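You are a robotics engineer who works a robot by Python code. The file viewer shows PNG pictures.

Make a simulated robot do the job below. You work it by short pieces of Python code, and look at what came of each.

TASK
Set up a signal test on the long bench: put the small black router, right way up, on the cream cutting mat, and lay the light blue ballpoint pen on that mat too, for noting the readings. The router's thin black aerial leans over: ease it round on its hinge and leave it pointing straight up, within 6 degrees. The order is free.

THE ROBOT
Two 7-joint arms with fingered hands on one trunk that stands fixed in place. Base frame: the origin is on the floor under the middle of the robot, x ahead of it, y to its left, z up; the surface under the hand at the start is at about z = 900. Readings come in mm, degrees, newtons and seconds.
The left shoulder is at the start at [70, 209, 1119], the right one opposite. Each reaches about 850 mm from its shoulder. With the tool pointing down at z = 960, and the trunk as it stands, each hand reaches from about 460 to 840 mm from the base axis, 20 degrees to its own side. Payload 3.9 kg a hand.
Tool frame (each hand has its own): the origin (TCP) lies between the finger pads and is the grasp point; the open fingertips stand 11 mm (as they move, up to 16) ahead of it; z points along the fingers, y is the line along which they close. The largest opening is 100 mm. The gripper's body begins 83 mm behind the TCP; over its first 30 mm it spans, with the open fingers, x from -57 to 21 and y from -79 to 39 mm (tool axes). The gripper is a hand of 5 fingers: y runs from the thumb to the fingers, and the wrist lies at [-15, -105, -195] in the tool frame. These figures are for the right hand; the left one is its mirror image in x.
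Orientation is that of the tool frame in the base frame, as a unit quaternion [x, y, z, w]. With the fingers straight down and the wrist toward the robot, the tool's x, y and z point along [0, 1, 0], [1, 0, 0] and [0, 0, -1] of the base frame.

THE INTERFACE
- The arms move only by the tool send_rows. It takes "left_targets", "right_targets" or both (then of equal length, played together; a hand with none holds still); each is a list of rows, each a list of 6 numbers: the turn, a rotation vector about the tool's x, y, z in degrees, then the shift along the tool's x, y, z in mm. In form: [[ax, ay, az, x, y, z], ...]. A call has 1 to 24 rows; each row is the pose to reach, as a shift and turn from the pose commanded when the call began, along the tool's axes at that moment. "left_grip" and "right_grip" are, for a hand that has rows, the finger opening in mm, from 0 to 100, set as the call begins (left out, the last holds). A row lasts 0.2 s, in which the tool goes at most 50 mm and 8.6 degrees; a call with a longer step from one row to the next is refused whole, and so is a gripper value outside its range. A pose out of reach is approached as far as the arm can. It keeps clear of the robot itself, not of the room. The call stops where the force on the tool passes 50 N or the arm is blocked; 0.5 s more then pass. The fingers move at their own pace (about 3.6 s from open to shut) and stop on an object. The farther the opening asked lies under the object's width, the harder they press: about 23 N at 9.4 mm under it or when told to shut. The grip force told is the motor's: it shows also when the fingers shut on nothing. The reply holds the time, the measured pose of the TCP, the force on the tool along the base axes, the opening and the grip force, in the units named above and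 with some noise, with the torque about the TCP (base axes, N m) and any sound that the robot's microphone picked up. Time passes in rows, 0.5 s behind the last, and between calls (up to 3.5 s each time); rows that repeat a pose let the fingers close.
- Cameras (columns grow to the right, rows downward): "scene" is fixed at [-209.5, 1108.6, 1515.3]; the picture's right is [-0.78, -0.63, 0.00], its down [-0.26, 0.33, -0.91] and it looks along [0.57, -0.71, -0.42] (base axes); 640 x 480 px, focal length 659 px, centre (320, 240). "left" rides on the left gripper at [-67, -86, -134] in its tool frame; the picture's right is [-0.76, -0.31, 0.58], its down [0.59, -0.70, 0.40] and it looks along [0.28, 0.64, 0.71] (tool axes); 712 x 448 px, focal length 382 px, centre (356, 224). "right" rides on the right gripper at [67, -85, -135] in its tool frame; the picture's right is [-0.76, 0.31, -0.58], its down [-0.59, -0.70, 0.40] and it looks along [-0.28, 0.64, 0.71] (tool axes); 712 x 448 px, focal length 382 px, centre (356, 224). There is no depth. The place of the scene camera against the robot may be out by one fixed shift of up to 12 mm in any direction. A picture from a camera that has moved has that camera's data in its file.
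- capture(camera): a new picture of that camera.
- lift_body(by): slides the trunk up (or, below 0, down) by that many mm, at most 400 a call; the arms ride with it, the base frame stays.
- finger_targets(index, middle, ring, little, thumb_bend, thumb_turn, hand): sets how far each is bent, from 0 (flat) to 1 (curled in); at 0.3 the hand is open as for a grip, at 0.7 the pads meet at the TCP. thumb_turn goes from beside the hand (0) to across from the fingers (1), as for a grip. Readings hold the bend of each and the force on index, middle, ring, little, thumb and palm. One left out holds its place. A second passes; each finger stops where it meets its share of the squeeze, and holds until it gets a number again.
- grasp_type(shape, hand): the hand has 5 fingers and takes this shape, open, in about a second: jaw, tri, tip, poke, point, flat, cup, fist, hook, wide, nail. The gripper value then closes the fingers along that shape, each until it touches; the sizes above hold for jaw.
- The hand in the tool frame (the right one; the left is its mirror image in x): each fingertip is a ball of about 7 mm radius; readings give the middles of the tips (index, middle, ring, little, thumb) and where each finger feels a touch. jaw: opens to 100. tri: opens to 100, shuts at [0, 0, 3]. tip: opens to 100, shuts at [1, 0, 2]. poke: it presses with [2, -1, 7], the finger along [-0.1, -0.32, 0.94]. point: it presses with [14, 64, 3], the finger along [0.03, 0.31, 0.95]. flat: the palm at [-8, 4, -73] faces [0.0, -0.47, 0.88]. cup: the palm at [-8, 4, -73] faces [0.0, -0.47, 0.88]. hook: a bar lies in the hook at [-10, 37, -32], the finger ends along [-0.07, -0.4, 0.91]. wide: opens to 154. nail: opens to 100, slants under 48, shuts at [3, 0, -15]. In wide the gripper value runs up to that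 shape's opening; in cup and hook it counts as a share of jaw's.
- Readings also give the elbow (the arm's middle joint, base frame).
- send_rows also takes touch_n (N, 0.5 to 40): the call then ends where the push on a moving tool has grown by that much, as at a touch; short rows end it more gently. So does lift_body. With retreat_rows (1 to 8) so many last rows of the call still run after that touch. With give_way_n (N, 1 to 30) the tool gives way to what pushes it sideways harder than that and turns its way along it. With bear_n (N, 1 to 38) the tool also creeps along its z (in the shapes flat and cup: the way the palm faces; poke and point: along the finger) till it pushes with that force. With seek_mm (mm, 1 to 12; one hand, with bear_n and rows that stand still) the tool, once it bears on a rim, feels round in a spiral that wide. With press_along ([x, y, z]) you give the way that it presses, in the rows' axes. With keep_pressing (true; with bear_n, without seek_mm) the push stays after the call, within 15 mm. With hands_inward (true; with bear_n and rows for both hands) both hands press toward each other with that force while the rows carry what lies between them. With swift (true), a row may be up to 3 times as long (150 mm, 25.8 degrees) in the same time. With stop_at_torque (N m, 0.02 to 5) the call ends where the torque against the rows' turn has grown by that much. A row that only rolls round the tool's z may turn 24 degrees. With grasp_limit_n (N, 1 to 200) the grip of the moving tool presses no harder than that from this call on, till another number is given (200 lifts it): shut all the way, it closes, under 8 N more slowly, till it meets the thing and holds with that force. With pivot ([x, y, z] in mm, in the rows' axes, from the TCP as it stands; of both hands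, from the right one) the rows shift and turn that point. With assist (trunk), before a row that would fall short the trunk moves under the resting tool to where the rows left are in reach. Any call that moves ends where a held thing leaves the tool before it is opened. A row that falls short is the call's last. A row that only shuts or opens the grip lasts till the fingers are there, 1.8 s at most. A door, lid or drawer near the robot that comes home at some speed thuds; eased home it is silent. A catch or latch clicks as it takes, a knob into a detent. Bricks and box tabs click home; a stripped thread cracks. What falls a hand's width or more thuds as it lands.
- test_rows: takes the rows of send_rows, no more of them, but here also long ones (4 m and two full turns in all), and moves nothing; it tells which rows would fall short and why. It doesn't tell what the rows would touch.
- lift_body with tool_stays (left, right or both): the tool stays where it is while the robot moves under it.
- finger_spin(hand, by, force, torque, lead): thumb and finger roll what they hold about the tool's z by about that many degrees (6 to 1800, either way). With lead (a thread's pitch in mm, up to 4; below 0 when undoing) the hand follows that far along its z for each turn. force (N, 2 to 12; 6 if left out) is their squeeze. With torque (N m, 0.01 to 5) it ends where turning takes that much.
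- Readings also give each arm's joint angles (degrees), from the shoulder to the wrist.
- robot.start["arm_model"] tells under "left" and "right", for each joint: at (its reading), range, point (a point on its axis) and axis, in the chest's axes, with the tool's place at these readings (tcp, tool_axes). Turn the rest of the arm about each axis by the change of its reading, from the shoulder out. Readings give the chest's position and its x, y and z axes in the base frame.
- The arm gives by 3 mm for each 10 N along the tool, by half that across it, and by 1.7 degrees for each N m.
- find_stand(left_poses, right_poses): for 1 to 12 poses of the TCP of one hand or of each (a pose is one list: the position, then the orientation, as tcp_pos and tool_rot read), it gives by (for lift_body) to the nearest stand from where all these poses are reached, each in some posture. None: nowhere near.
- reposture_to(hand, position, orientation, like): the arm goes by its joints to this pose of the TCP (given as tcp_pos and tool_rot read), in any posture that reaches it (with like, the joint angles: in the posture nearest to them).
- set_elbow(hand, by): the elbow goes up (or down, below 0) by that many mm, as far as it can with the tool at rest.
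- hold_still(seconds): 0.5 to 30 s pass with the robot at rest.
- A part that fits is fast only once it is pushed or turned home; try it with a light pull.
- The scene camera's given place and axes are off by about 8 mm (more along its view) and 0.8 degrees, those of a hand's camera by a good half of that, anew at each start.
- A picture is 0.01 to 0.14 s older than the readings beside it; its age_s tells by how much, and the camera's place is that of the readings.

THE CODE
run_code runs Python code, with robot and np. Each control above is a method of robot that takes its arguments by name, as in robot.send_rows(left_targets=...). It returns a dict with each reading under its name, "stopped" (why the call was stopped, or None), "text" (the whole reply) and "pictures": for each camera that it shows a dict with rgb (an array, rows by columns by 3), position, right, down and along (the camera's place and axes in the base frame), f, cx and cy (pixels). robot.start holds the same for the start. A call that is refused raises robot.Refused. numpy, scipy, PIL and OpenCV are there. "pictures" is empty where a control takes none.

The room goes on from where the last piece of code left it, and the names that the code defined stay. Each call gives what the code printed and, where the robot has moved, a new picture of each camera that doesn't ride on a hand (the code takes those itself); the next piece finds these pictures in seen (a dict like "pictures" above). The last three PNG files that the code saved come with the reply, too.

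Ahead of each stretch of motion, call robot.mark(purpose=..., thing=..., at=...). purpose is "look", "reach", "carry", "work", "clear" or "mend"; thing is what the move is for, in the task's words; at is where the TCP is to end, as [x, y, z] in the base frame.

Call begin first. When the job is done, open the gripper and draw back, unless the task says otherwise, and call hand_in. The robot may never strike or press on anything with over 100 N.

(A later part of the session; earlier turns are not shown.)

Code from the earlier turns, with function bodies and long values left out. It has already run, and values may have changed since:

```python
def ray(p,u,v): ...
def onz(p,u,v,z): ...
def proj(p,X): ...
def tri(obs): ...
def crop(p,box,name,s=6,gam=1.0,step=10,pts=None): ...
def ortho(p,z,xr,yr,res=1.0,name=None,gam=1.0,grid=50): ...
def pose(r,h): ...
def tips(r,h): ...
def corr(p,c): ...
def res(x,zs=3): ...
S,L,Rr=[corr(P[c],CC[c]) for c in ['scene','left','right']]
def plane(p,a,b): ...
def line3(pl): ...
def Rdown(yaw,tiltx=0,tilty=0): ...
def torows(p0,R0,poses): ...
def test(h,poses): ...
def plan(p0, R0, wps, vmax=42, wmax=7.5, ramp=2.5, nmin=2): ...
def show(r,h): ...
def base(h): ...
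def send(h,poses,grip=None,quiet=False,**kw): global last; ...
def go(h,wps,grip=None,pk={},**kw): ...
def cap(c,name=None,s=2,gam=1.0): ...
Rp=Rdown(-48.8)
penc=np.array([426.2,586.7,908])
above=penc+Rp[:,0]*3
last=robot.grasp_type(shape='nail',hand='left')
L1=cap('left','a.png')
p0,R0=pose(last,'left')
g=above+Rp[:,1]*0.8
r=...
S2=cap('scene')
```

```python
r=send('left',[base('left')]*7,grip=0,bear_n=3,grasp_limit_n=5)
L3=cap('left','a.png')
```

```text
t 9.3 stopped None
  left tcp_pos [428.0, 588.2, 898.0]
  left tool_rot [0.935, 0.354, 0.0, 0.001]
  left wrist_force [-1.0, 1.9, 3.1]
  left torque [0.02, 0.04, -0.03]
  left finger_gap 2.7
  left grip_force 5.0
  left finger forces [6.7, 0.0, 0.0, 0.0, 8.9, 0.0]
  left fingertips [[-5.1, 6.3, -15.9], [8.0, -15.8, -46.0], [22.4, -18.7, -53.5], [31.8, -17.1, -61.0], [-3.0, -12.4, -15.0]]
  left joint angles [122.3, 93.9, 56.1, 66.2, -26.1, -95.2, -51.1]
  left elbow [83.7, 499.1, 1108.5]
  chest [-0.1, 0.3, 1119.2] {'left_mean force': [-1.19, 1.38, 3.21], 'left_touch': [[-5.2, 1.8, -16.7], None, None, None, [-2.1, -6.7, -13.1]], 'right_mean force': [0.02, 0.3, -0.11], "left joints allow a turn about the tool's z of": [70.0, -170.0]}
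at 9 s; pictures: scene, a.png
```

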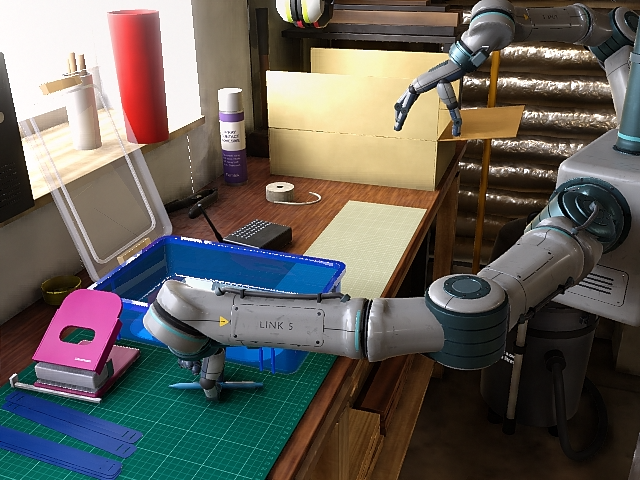

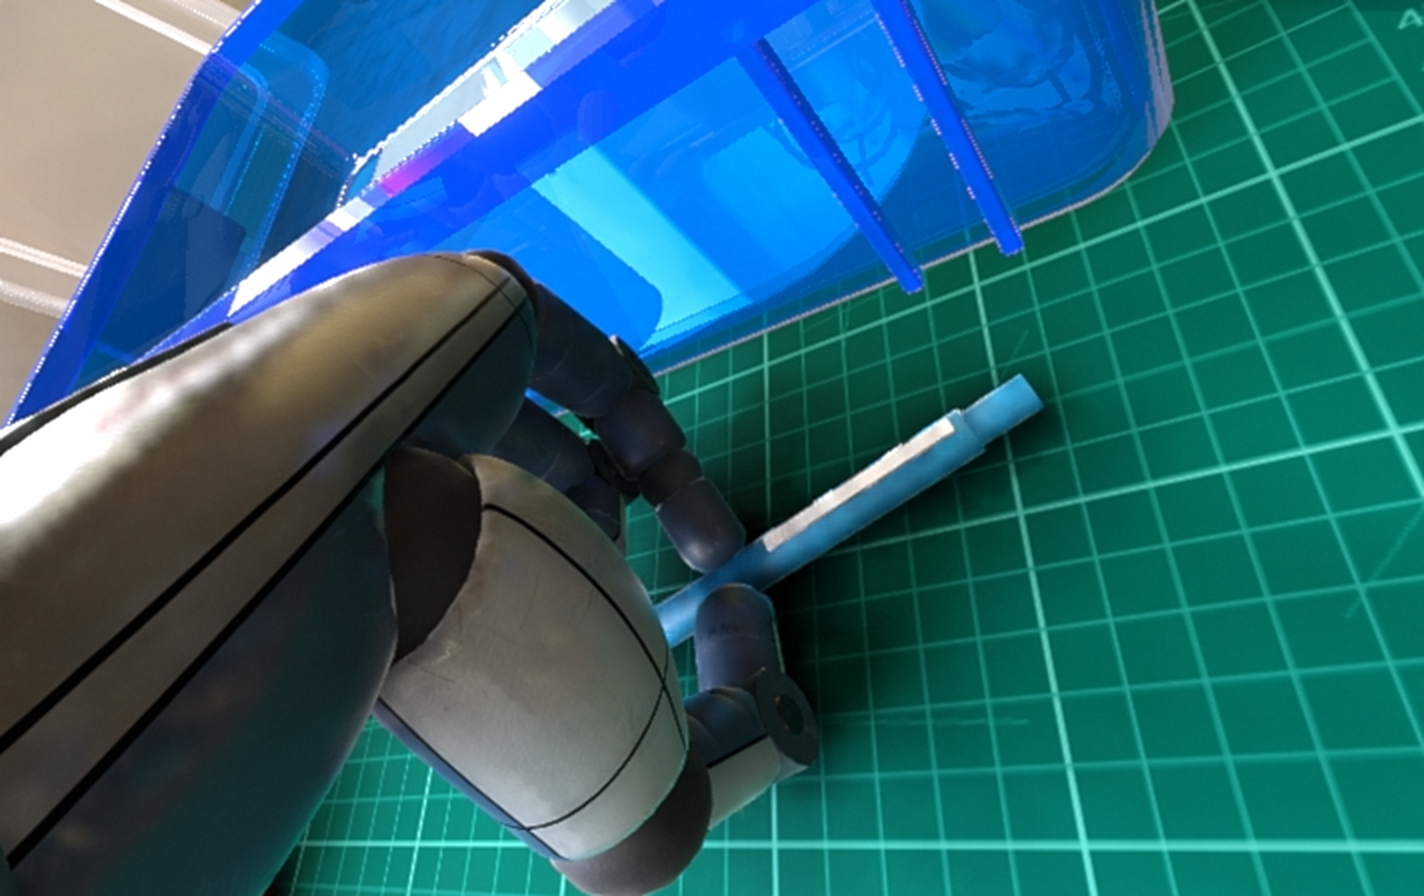

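```python
M0=np.array([373.5,249,0]);eL=np.array([0.3346,-0.9423,0]);eS=np.array([0.9423,0.3346,0]);ez=np.array([0,0,1.])
def mat(l,s,z): return M0+eL*l+eS*s+ez*z
penT=mat(105,88,899)
robot.mark(purpose='carry',thing='light blue ballpoint pen',at=[float(v) for v in penT])
p0,R0=base('left')
r=send('left',[(p0+ez*d,R0) for d in [6,14,22,32,46,64,84,102,114]])
L4=cap('left','a.png')
```

```text
t 11.5 stopped None
  left tcp_pos [427.5, 586.6, 1011.3]
  left tool_rot [0.935, 0.354, 0.001, 0.0]
  left wrist_force [-1.0, -0.3, 0.5]
  left torque [0.01, -0.04, -0.01]
  left finger_gap 2.0
  left grip_force 5.3
  left finger forces [5.9, 0.1, 0.1, 0.0, 5.9, 0.0]
  left fingertips [[-5.1, 6.3, -15.9], [8.0, -15.8, -46.0], [22.4, -18.7, -53.5], [31.8, -17.1, -61.0], [-3.0, -12.4, -15.0]]
  left joint angles [130.4, 91.0, 66.6, 64.0, -24.0, -115.2, -32.2]
  left elbow [96.8, 495.5, 1123.7]
  chest [0.2, 0.3, 1119.2] {'left_touch': [[-4.6, 2.0, -16.7], None, None, None, [-3.7, -7.0, -15.4]], "left joints allow a turn about the tool's z of": [40.0, -160.0]}
at 12 s; pictures: scene, a.png
```

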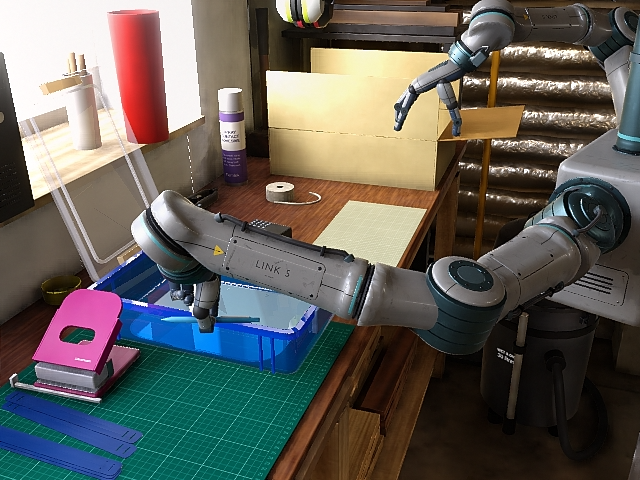

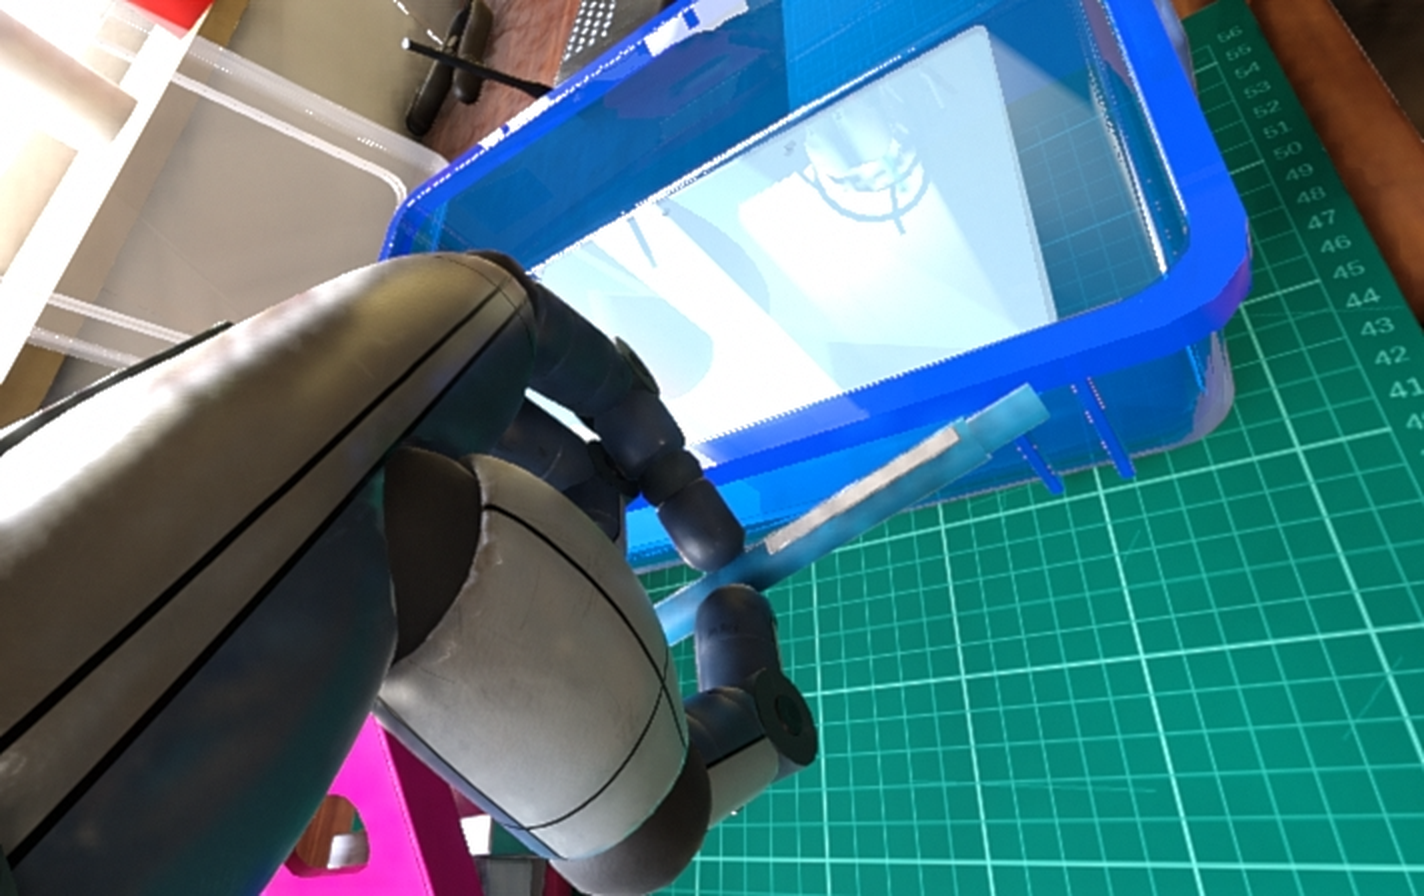

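```python
Rq=Rdown(15)
pl=plan(*base('left'),[((440,500,1022),Rdown(-35)),((482,232,1018),Rdown(7)),((490.5,181,975),Rdown(14)),(penT+ez*15,Rq)],vmax=36)
print(len(pl),np.array([p for p,_ in pl]))
p0,R0=base('left');t=robot.test_rows(left_targets=torows(p0,R0,pl));print(t['text'])
if 'every row' in t['text']:
    r=send('left',pl)
    L5=cap('left','a.png');R5=cap('right','b.png')
```

```text
16 [[ 429.44  577.21 1013.65]
 [ 432.72  552.5  1017.43]
 [ 437.44  518.03 1021.34]
 [ 442.41  483.39 1021.99]
 [ 447.57  448.75 1021.91]
 [ 452.85  414.13 1021.73]
 [ 458.25  379.54 1021.43]
 [ 463.72  344.95 1020.99]
 [ 469.27  310.38 1020.37]
 [ 474.86  275.83 1019.53]
 [ 480.49  241.28 1018.38]
 [ 485.75  208.57 1009.09]
 [ 489.79  184.15  984.8 ]
 [ 491.2   179.97  950.41]
 [ 491.52  179.54  925.21]
 [ 491.56  179.5   914.  ]]
every row is in reach
left fingertips at the last pose, as now bent (base frame): [[498.0, 176.0, 929.0], [473.0, 183.0, 959.0], [466.0, 196.0, 966.0], [466.0, 206.0, 974.0], [479.0, 173.0, 928.0]]
t 15.1 stopped None
  left tcp_pos [490.3, 177.6, 912.4]
  left tool_rot [0.61, 0.792, 0.003, -0.001]
  left wrist_force [-0.4, -0.2, 0.3]
  left torque [0.04, 0.01, 0.01]
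  left finger_gap 2.0
  left grip_force 5.6
  left finger forces [5.9, 0.0, 0.1, 0.1, 5.9, 0.1]
  left fingertips [[-5.1, 6.3, -15.9], [8.0, -15.8, -46.0], [22.4, -18.7, -53.5], [31.8, -17.1, -61.0], [-3.0, -12.4, -15.0]]
  left joint angles [115.5, 62.2, 61.2, 130.7, -96.8, -88.8, 115.1]
  left elbow [217.8, 448.9, 1177.1]
  chest [0.2, -0.1, 1120.0] {'left_touch': [[-5.4, 2.2, -15.5], None, None, None, [-2.6, -7.1, -15.3]], "left joints allow a turn about the tool's z of": [320.0, -100.0]}
at 15 s; pictures: scene, a.png, b.png
```

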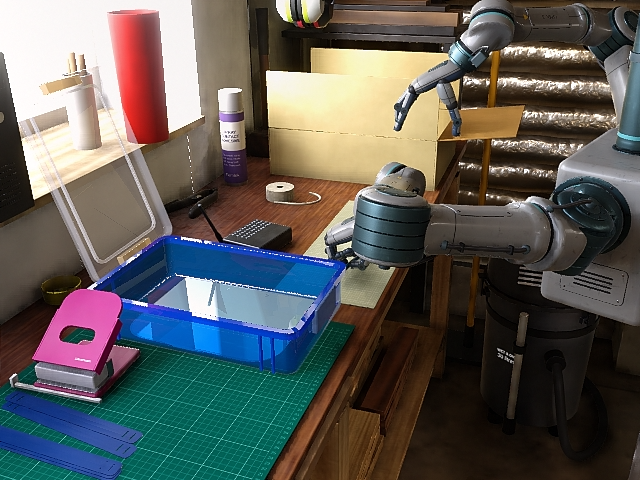

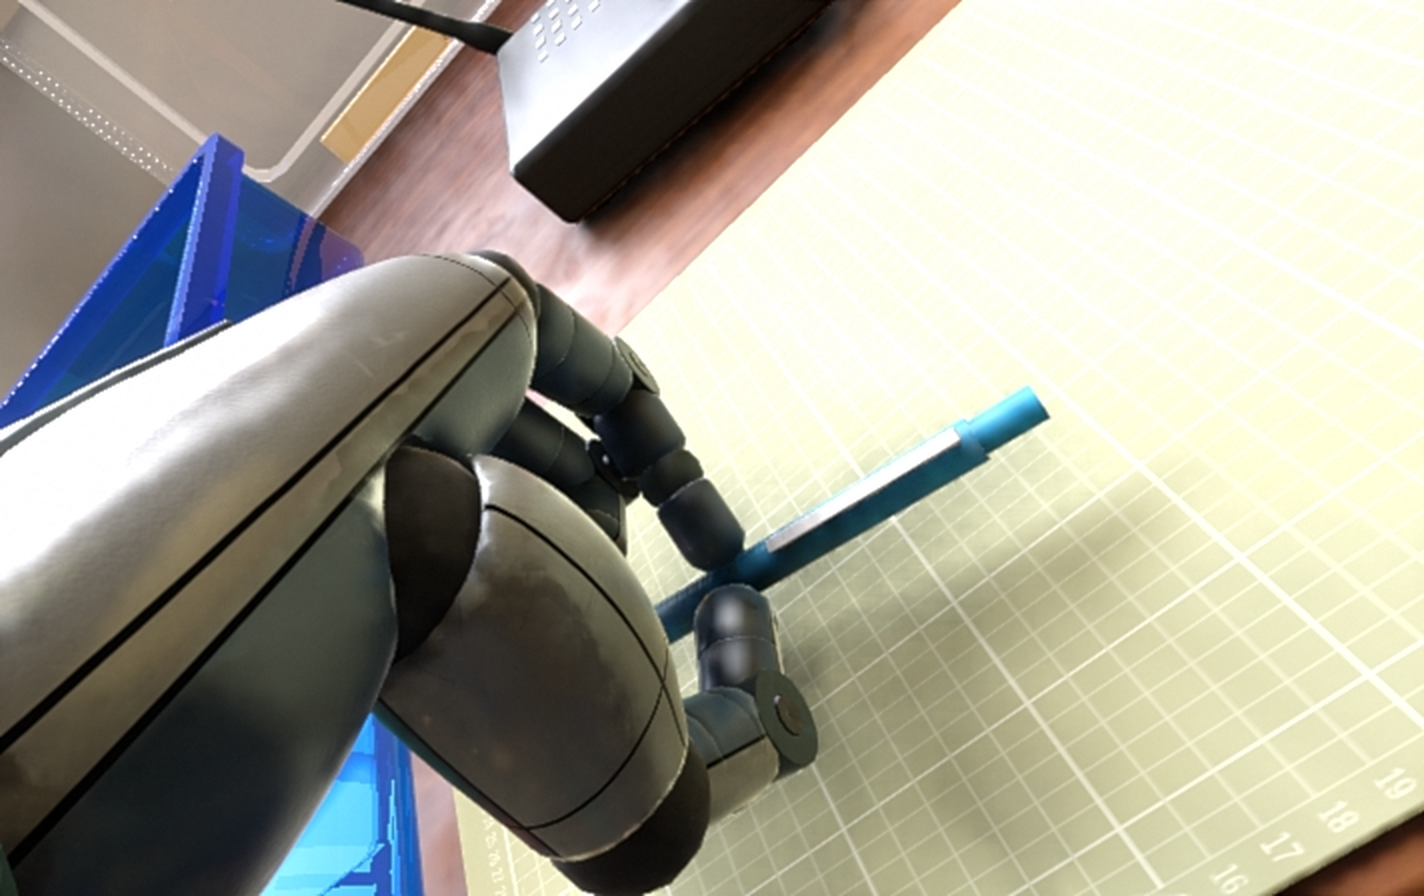

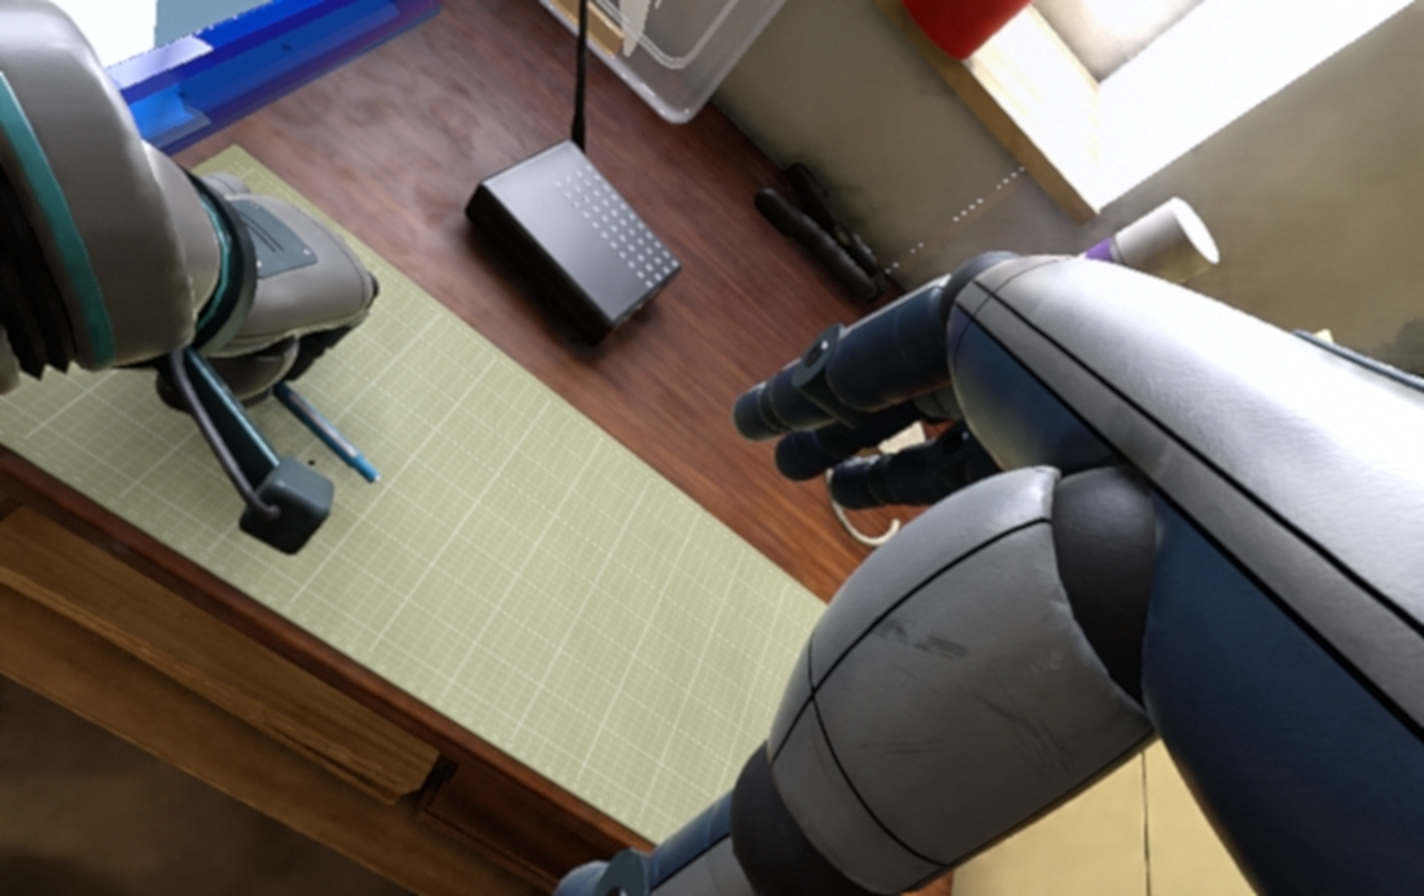

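```python
p0,R0=base('left')
r=send('left',[(p0-ez*d,R0) for d in [4,8,11,13,15,17,19,21,23]],touch_n=1.5)
L6=cap('left','a.png')
```

```text
t 17.2 stopped stopped in row 8 (left hand): the force on the tool changed by as much as was asked; the commanded pose now lies on the row's line, as far along as the tool got
  left tcp_pos [490.1, 179.2, 896.2]
  left tool_rot [0.61, 0.792, 0.001, -0.001]
  left wrist_force [0.7, 1.0, 0.5]
  left torque [0.0, -0.02, 0.01]
  left finger_gap 2.9
  left grip_force 5.2
  left finger forces [5.7, 0.0, 0.1, 0.0, 6.1, 0.1]
  left fingertips [[-5.9, 6.3, -16.8], [8.0, -15.8, -46.0], [22.4, -18.7, -53.5], [31.8, -17.1, -61.0], [-3.0, -12.4, -15.0]]
  left joint angles [113.9, 61.8, 59.7, 130.3, -100.1, -87.0, 115.9]
  left elbow [219.9, 451.0, 1170.8]
  chest [0.0, -0.2, 1119.9] {'left_touch': [[-5.6, 1.9, -16.0], None, None, None, [-3.5, -6.9, -14.7]], "left joints allow a turn about the tool's z of": [310.0, -110.0], 'stopped in row 8 (left hand)': "the force on the tool changed by as much as was asked; the commanded pose now lies on the row's line, as far along as the tool got"}
at 17 s; pictures: scene, a.png
```

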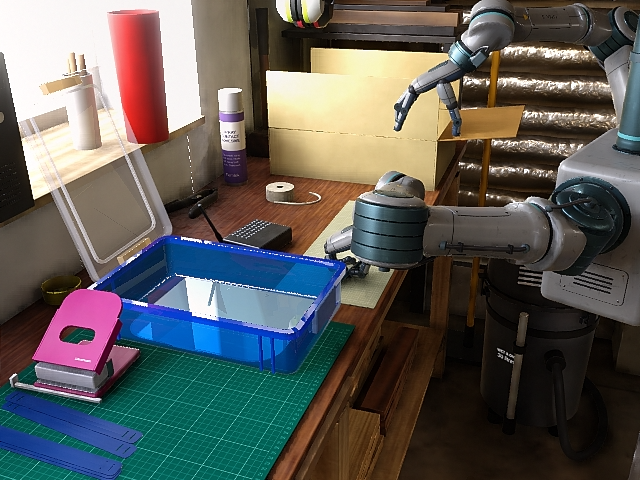

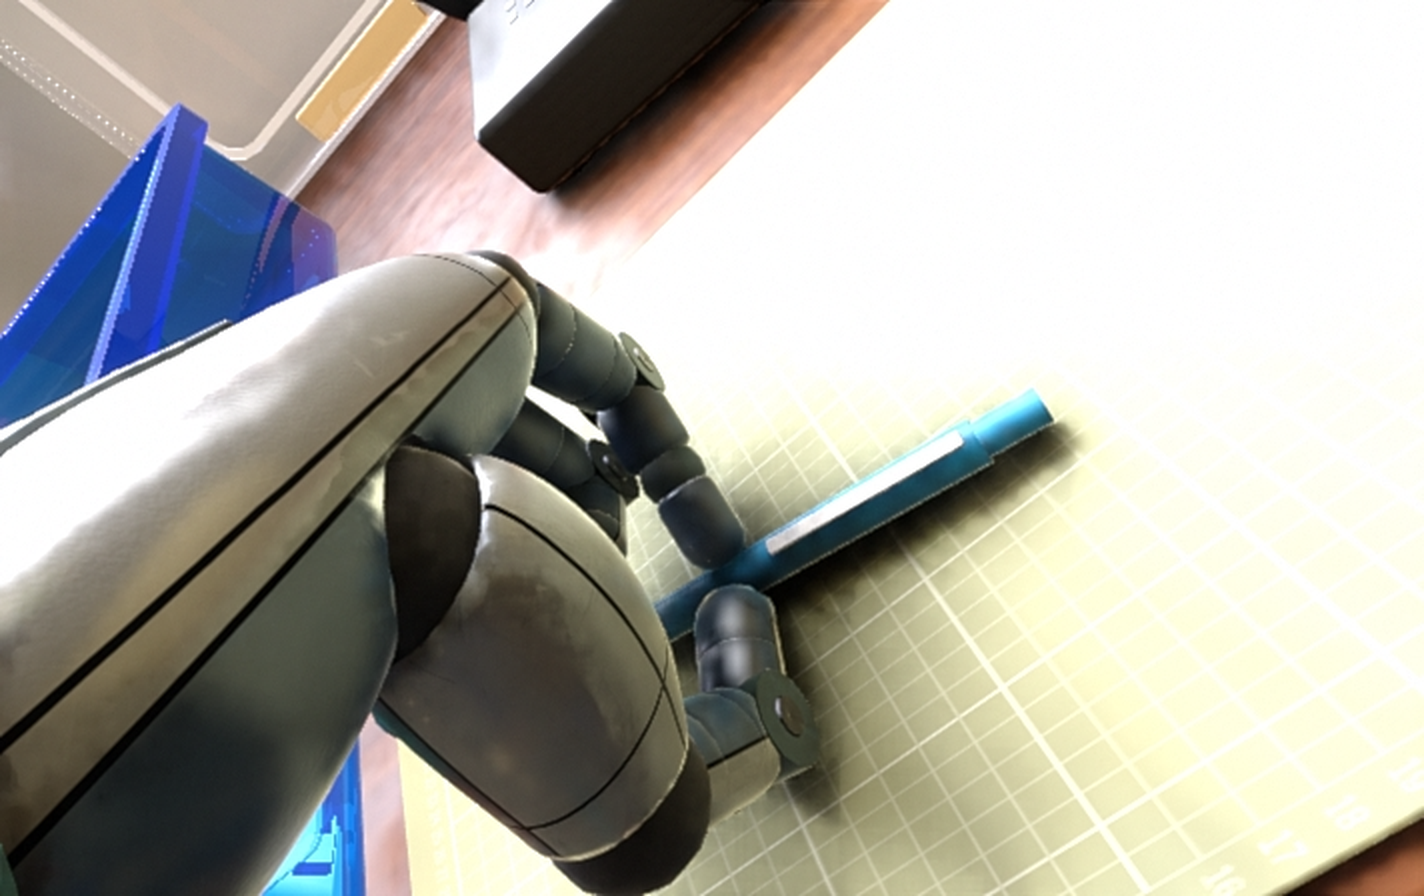

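```python
print('NL top',tri([(L5,256,88),(L,587.5,133),(Rr,240,91.5)]),'NL bot',tri([(L5,287,112),(L,591,147),(Rr,232.7,106)]))
Rg=Rdown(9);rc=np.array([722,186.5,0]);gx=-14
over=rc+Rg[:,0]*gx+ez*972
p0,R0=base('left')
robot.mark(purpose='clear',thing='light blue ballpoint pen',at=[float(v) for v in p0+ez*25])
r=send('left',[(p0+ez*d,R0) for d in [0.5,1,1.5,2.5,6,14,25]],grip=24)
L7=cap('left','a.png')
```

```text
NL top (array([663.29, 238.88, 935.63]), [array([ 1.5, -1.9]), array([-0. ,  0.4]), array([-0.9, -0.9])]) NL bot (array([665.  , 238.68, 905.11]), [array([ 1.2, -1.5]), array([-0. ,  0.3]), array([-0.8, -0.7])])
t 19.7 stopped None
  left tcp_pos [490.4, 179.1, 921.5]
  left tool_rot [0.61, 0.792, 0.002, -0.001]
  left wrist_force [-0.3, -0.4, 0.4]
  left torque [0.01, 0.0, 0.01]
  left finger_gap 25.0
  left grip_force 0.1
  left finger forces [0.0, 0.0, 0.0, 0.1, 0.0, 0.0]
  left fingertips [[-2.1, 19.5, -14.0], [8.1, -12.2, -33.1], [24.2, -17.3, -41.4], [32.9, -15.4, -48.9], [-2.1, -19.8, -15.7]]
  left joint angles [117.4, 62.6, 60.9, 130.9, -95.2, -89.0, 114.4]
  left elbow [212.3, 452.8, 1178.0]
  chest [0.0, -0.2, 1119.9] {"left joints allow a turn about the tool's z of": [320.0, -100.0]}
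at 20 s; pictures: scene, a.png
```

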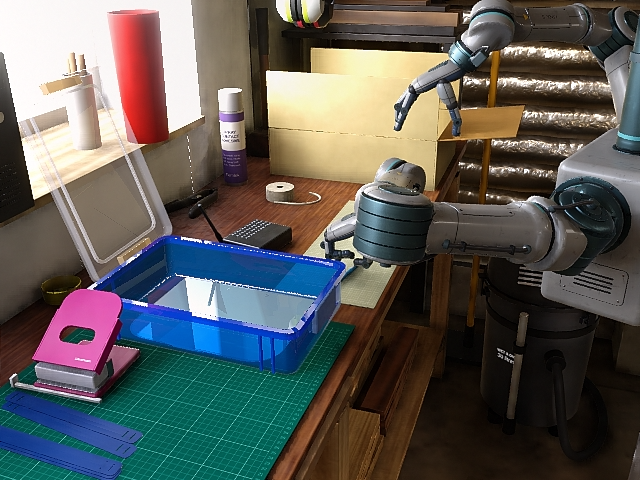

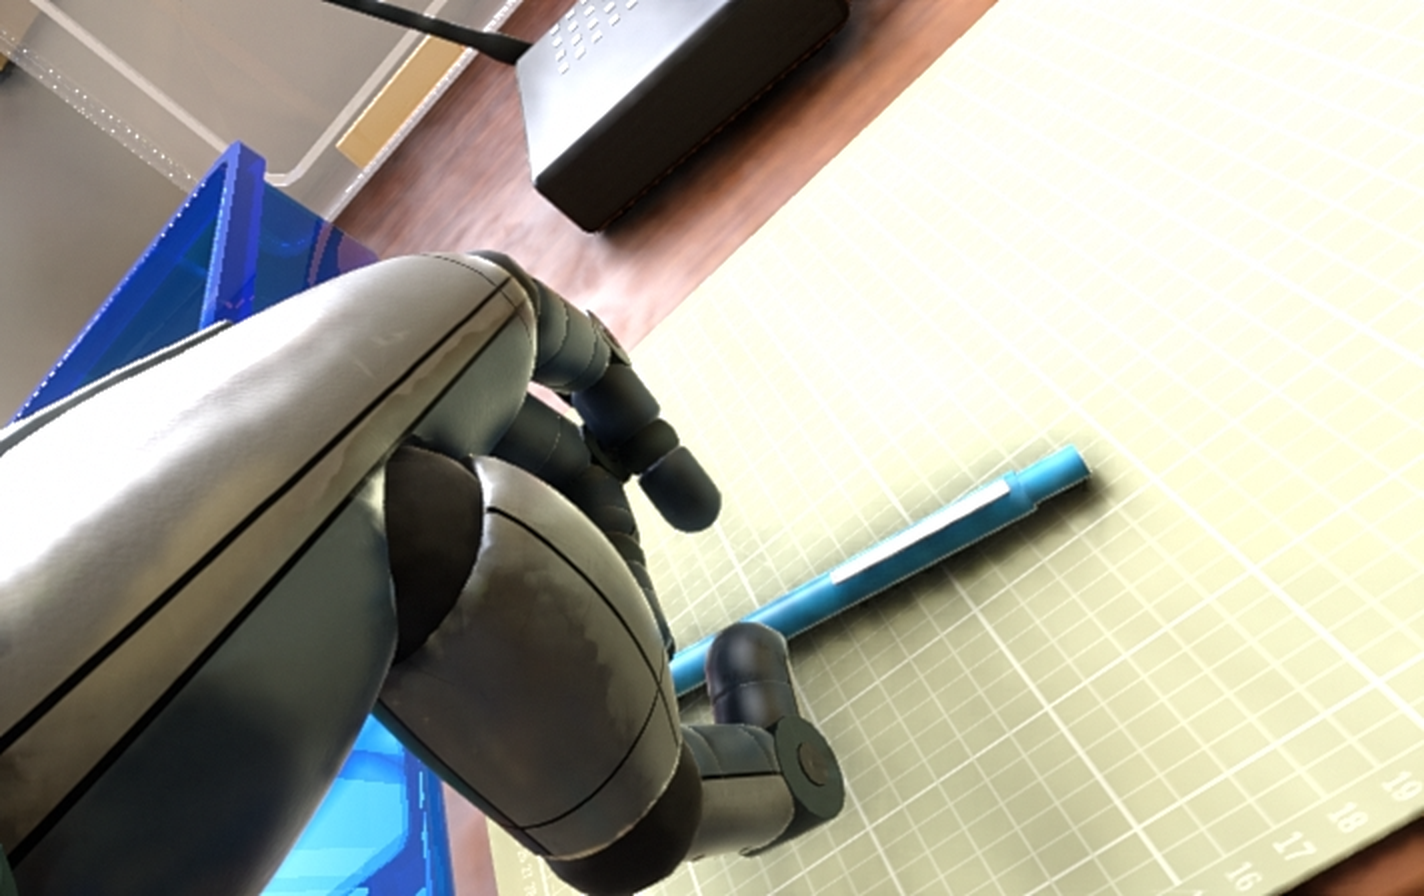

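```python
grab=rc+Rg[:,0]*gx+ez*921
robot.mark(purpose='reach',thing='small black router',at=[float(v) for v in grab])
pl=plan(*base('left'),[((530,178,962),Rdown(14)),((620,175,980),Rdown(11.5)),(over,Rg)])
print(len(pl),np.array([p for p,_ in pl]))
r=send('left',pl,grip=100,quiet=True)
last=robot.grasp_type(shape='wide',hand='left');show(last,'left')
L8=cap('left','a.png',gam=0.7);R8=cap('right','b.png',gam=0.7)
```

```text
8 [[497.65 178.98 932.29]
 [517.81 178.38 954.64]
 [556.21 177.11 970.68]
 [597.32 175.68 978.65]
 [639.19 174.5  979.93]
 [681.07 173.5  978.25]
 [711.02 172.9  974.57]
 [724.19 172.67 972.  ]]
t 22.6 stopped None
  left tcp_pos [724.0, 173.5, 972.3]
  left tool_rot [0.648, 0.762, 0.001, 0.002]
  left wrist_force [0.4, 0.0, -0.1]
  left torque [0.0, -0.01, 0.0]
  left finger_gap 152.1
  left grip_force 0.1
  left finger forces [0.0, 0.1, 0.0, 0.0, 0.1, 0.1]
  left fingertips [[-6.6, 82.1, -19.3], [10.9, 80.1, -12.3], [28.3, 79.9, -16.6], [47.4, 67.3, -31.7], [0.0, -83.7, -12.8]]
  left joint angles [105.8, 31.7, 71.8, 68.4, -82.5, -71.1, 71.5]
  left elbow [322.7, 335.4, 1182.4]
  chest [0.2, -0.2, 1120.0] {}
at 23 s; pictures: scene, a.png, b.png
```

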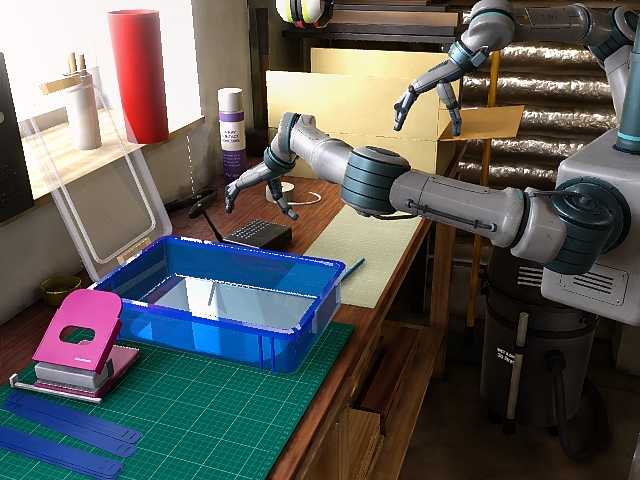

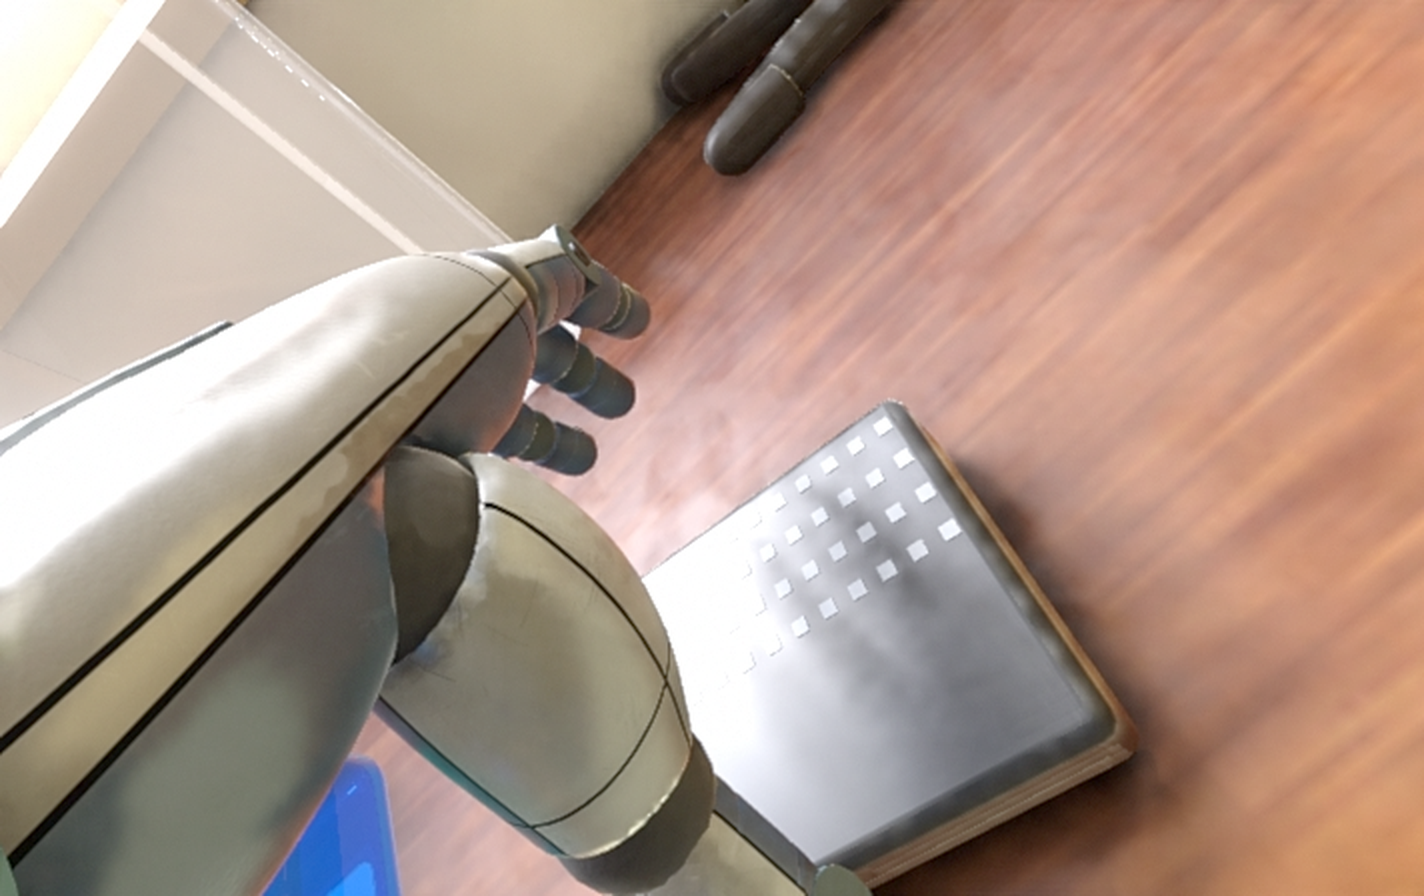

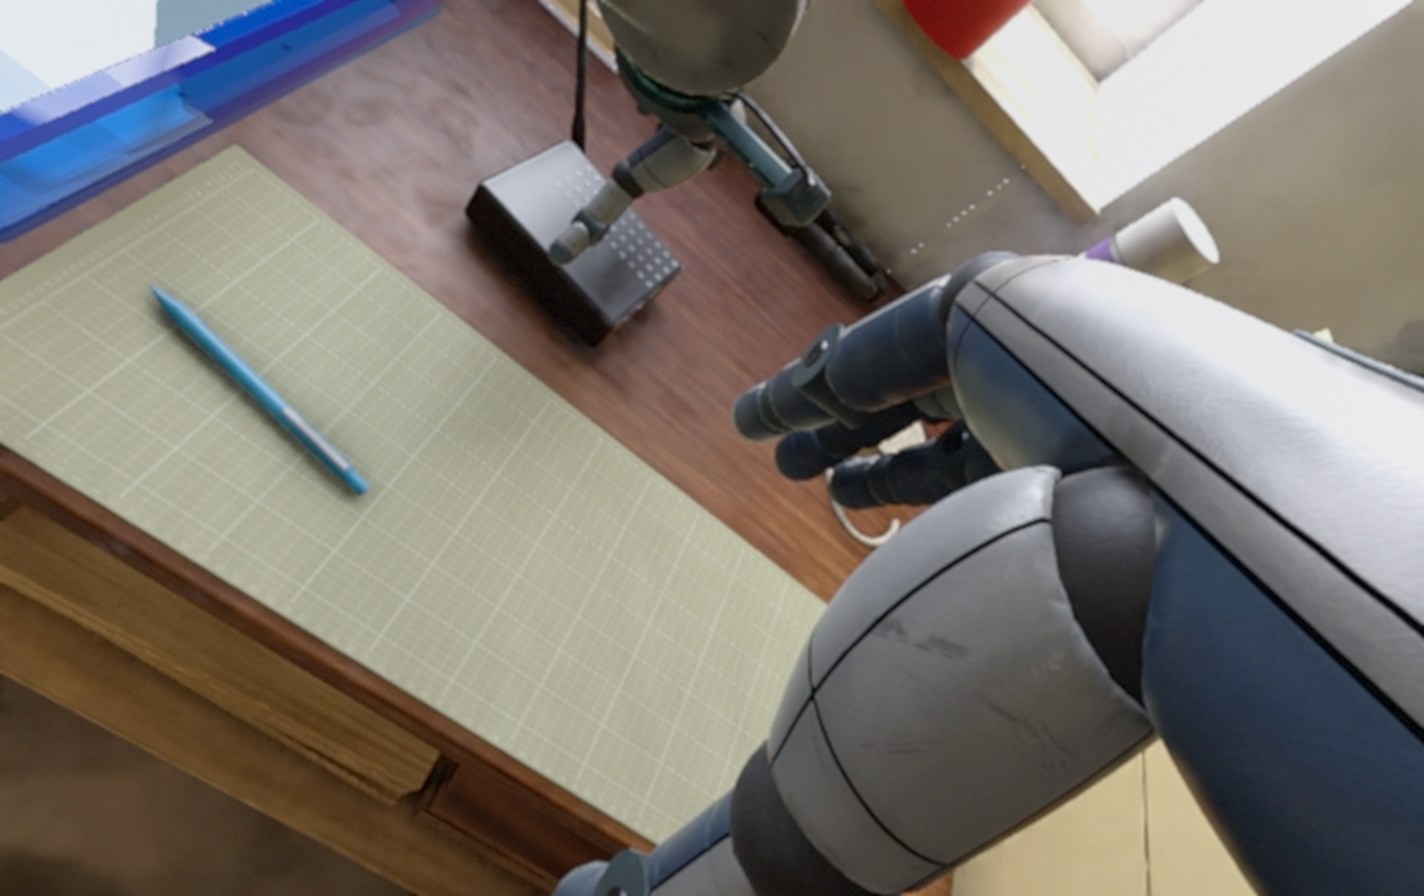

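```python
p0,R0=pose(last,'left')
print('dFR',tri([(L8,441.3,212.8),(L,660.7,22.3),(Rr,337.5,131.7),(S,257,220)]))
print('d4R',tri([(L8,474.7,264.8),(L,680.6,40.2),(Rr,324.7,142.2),(S,270,223.3)]))
for nm,uv,z in [('dFR',(441.3,212.8),936),('d4R',(474.7,264.8),936),('FR',(447,199),934),('back',(322,289),934),('NR',(561,368),932),('front',(435,436),932),('NRb',(567,378),905),('frontb',(440,443),905)]:
    X=onz(L8,*uv,z);print(nm,X,R0.T@(X-p0))
S8=cap('scene')
crop(S8,(175,150,315,260),'a.png',s=9,gam=0.6,pts=tips(last,'left'))
crop(L7,(150,0,330,70),'b.png',s=8,gam=0.6)
```

```text
dFR (array([771.62, 139.87, 936.21]), [array([5.8, 0.6]), array([-0.9,  0. ]), array([-0.3, -1.1]), array([-0.3, -0.3])])
d4R (array([736.82, 134.16, 935.25]), [array([6.6, 0.3]), array([-1.4,  0.4]), array([-0.2, -1.1]), array([-0.2, -0.2])])
dFR [773.84 142.7  936.  ] [-38.35  44.1   36.55]
d4R [738.02 136.87 936.  ] [-38.35   7.8   36.4 ]
FR [781.56 137.42 934.  ] [-44.79  50.85  38.59]
back [766.66 230.01 934.  ] [48.99 51.03 38.42]
NR [684.85 122.07 932.  ] [-44.4  -47.07  40.18]
front [674.08 182.01 932.  ] [ 16.49 -48.07  40.07]
NRb [684.67 124.57 905.  ] [-41.86 -46.95  67.18]
frontb [673.31 192.49 905.  ] [ 27.   -47.25  67.06]
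at 23 s; pictures: a.png, b.png
```

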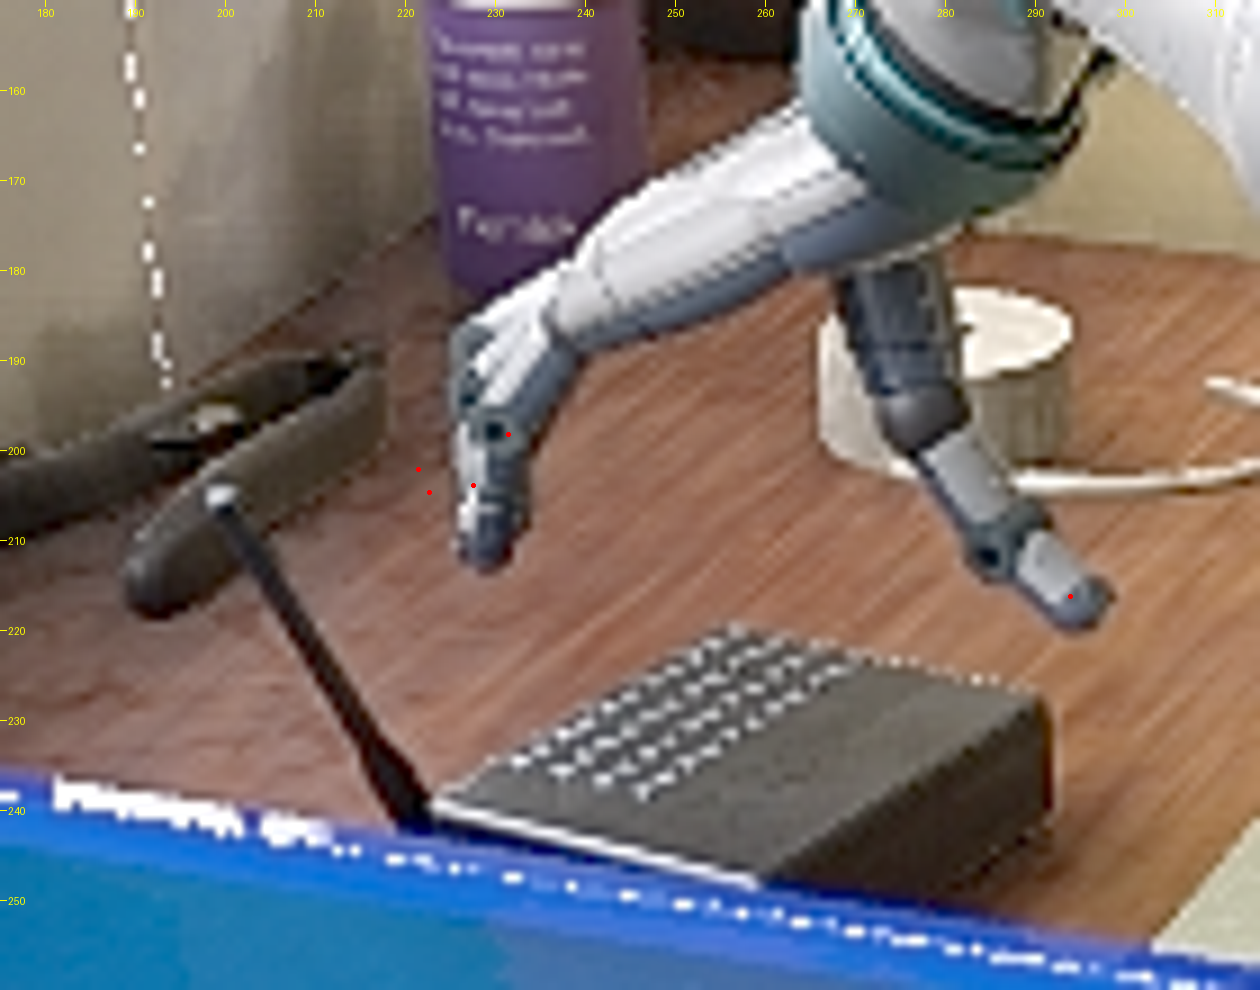

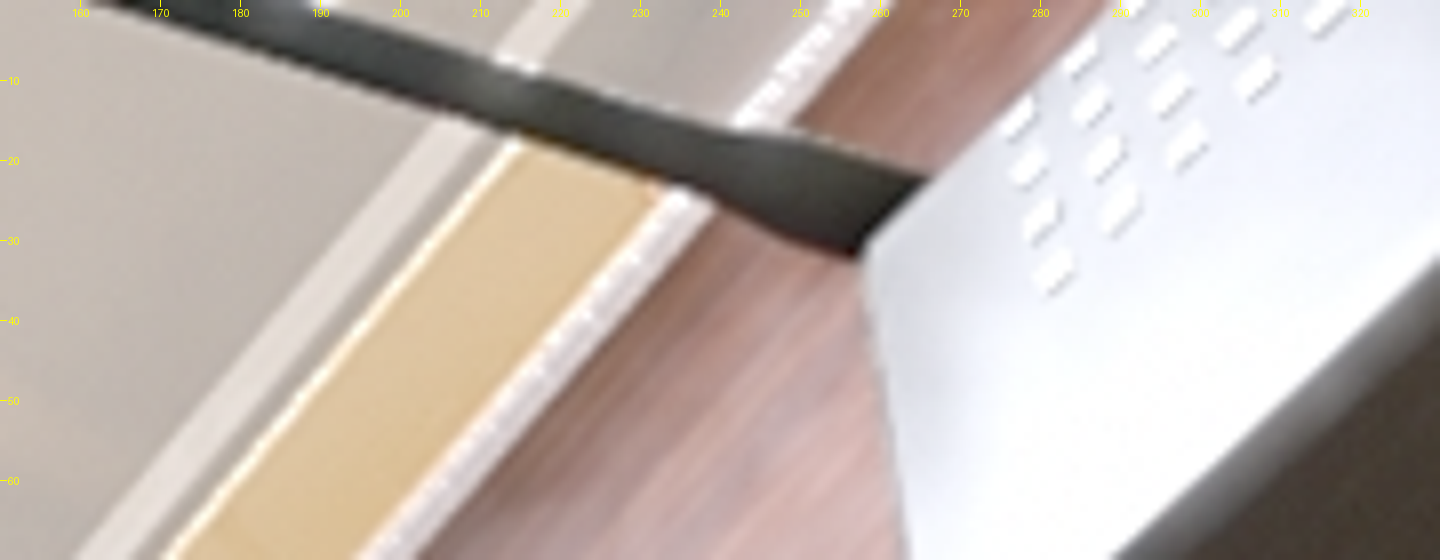

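```python
grab=rc+Rg[:,0]*(-17.5)+Rg[:,1]*1.0+ez*919
r=go('left',[(grab,Rg)],grip=118,pk=dict(vmax=16,ramp=2))
if not r['stopped'] and max(r['left_finger forces'])<1:
    r=send('left',[(grab,Rg)]*5,grip=80,grasp_limit_n=15)
L9=cap('left','a.png',gam=0.7);S9=cap('scene')
crop(S9,(175,150,315,260),'b.png',s=9,gam=0.6)
```

```text
t 24.1 stopped None
  left tcp_pos [726.1, 169.1, 919.6]
  left tool_rot [0.651, 0.759, -0.001, 0.0]
  left wrist_force [0.5, 0.0, 0.2]
  left torque [0.01, 0.02, -0.02]
  left finger_gap 118.2
  left grip_force 0.1
  left finger forces [0.0, 0.0, 0.1, 0.0, 0.0, 0.0]
  left fingertips [[-5.7, 63.8, -4.9], [11.1, 64.7, -0.9], [27.0, 66.0, -4.9], [43.8, 61.9, -26.5], [-0.1, -65.0, -1.5]]
  left joint angles [101.1, 31.2, 70.3, 68.4, -87.9, -65.5, 72.7]
  left elbow [327.3, 335.3, 1158.0]
  chest [0.1, -0.2, 1119.9] {"left joints allow a turn about the tool's z of": [70.0, -60.0]}
t 26.0 stopped None
  left tcp_pos [726.5, 169.9, 919.7]
  left tool_rot [0.651, 0.759, -0.003, 0.0]
  left wrist_force [2.8, 1.3, 3.6]
  left torque [-0.06, 0.23, -0.08]
  left finger_gap 99.1
  left grip_force 15.5
  left finger forces [12.7, 5.6, 3.0, 0.0, 18.2, 0.0]
  left fingertips [[-6.0, 56.6, -1.1], [10.6, 50.9, 3.2], [29.1, 54.8, -0.4], [42.1, 53.3, -21.2], [0.2, -58.3, 1.5]]
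  left joint angles [101.2, 31.1, 70.5, 68.0, -87.2, -65.8, 72.0]
  left elbow [326.8, 331.5, 1159.3]
  chest [0.0, -0.2, 1119.9] {'left_mean force': [2.17, 0.57, 2.71], 'left_touch': [[-7.4, 48.0, -15.1], [10.5, 46.4, 3.3], [28.1, 45.6, -15.9], None, [0.2, -53.5, -1.2]], 'right_mean force': [0.06, 0.19, 0.01], "left joints allow a turn about the tool's z of": [70.0, -60.0]}
at 26 s; pictures: scene, a.png, b.png
```

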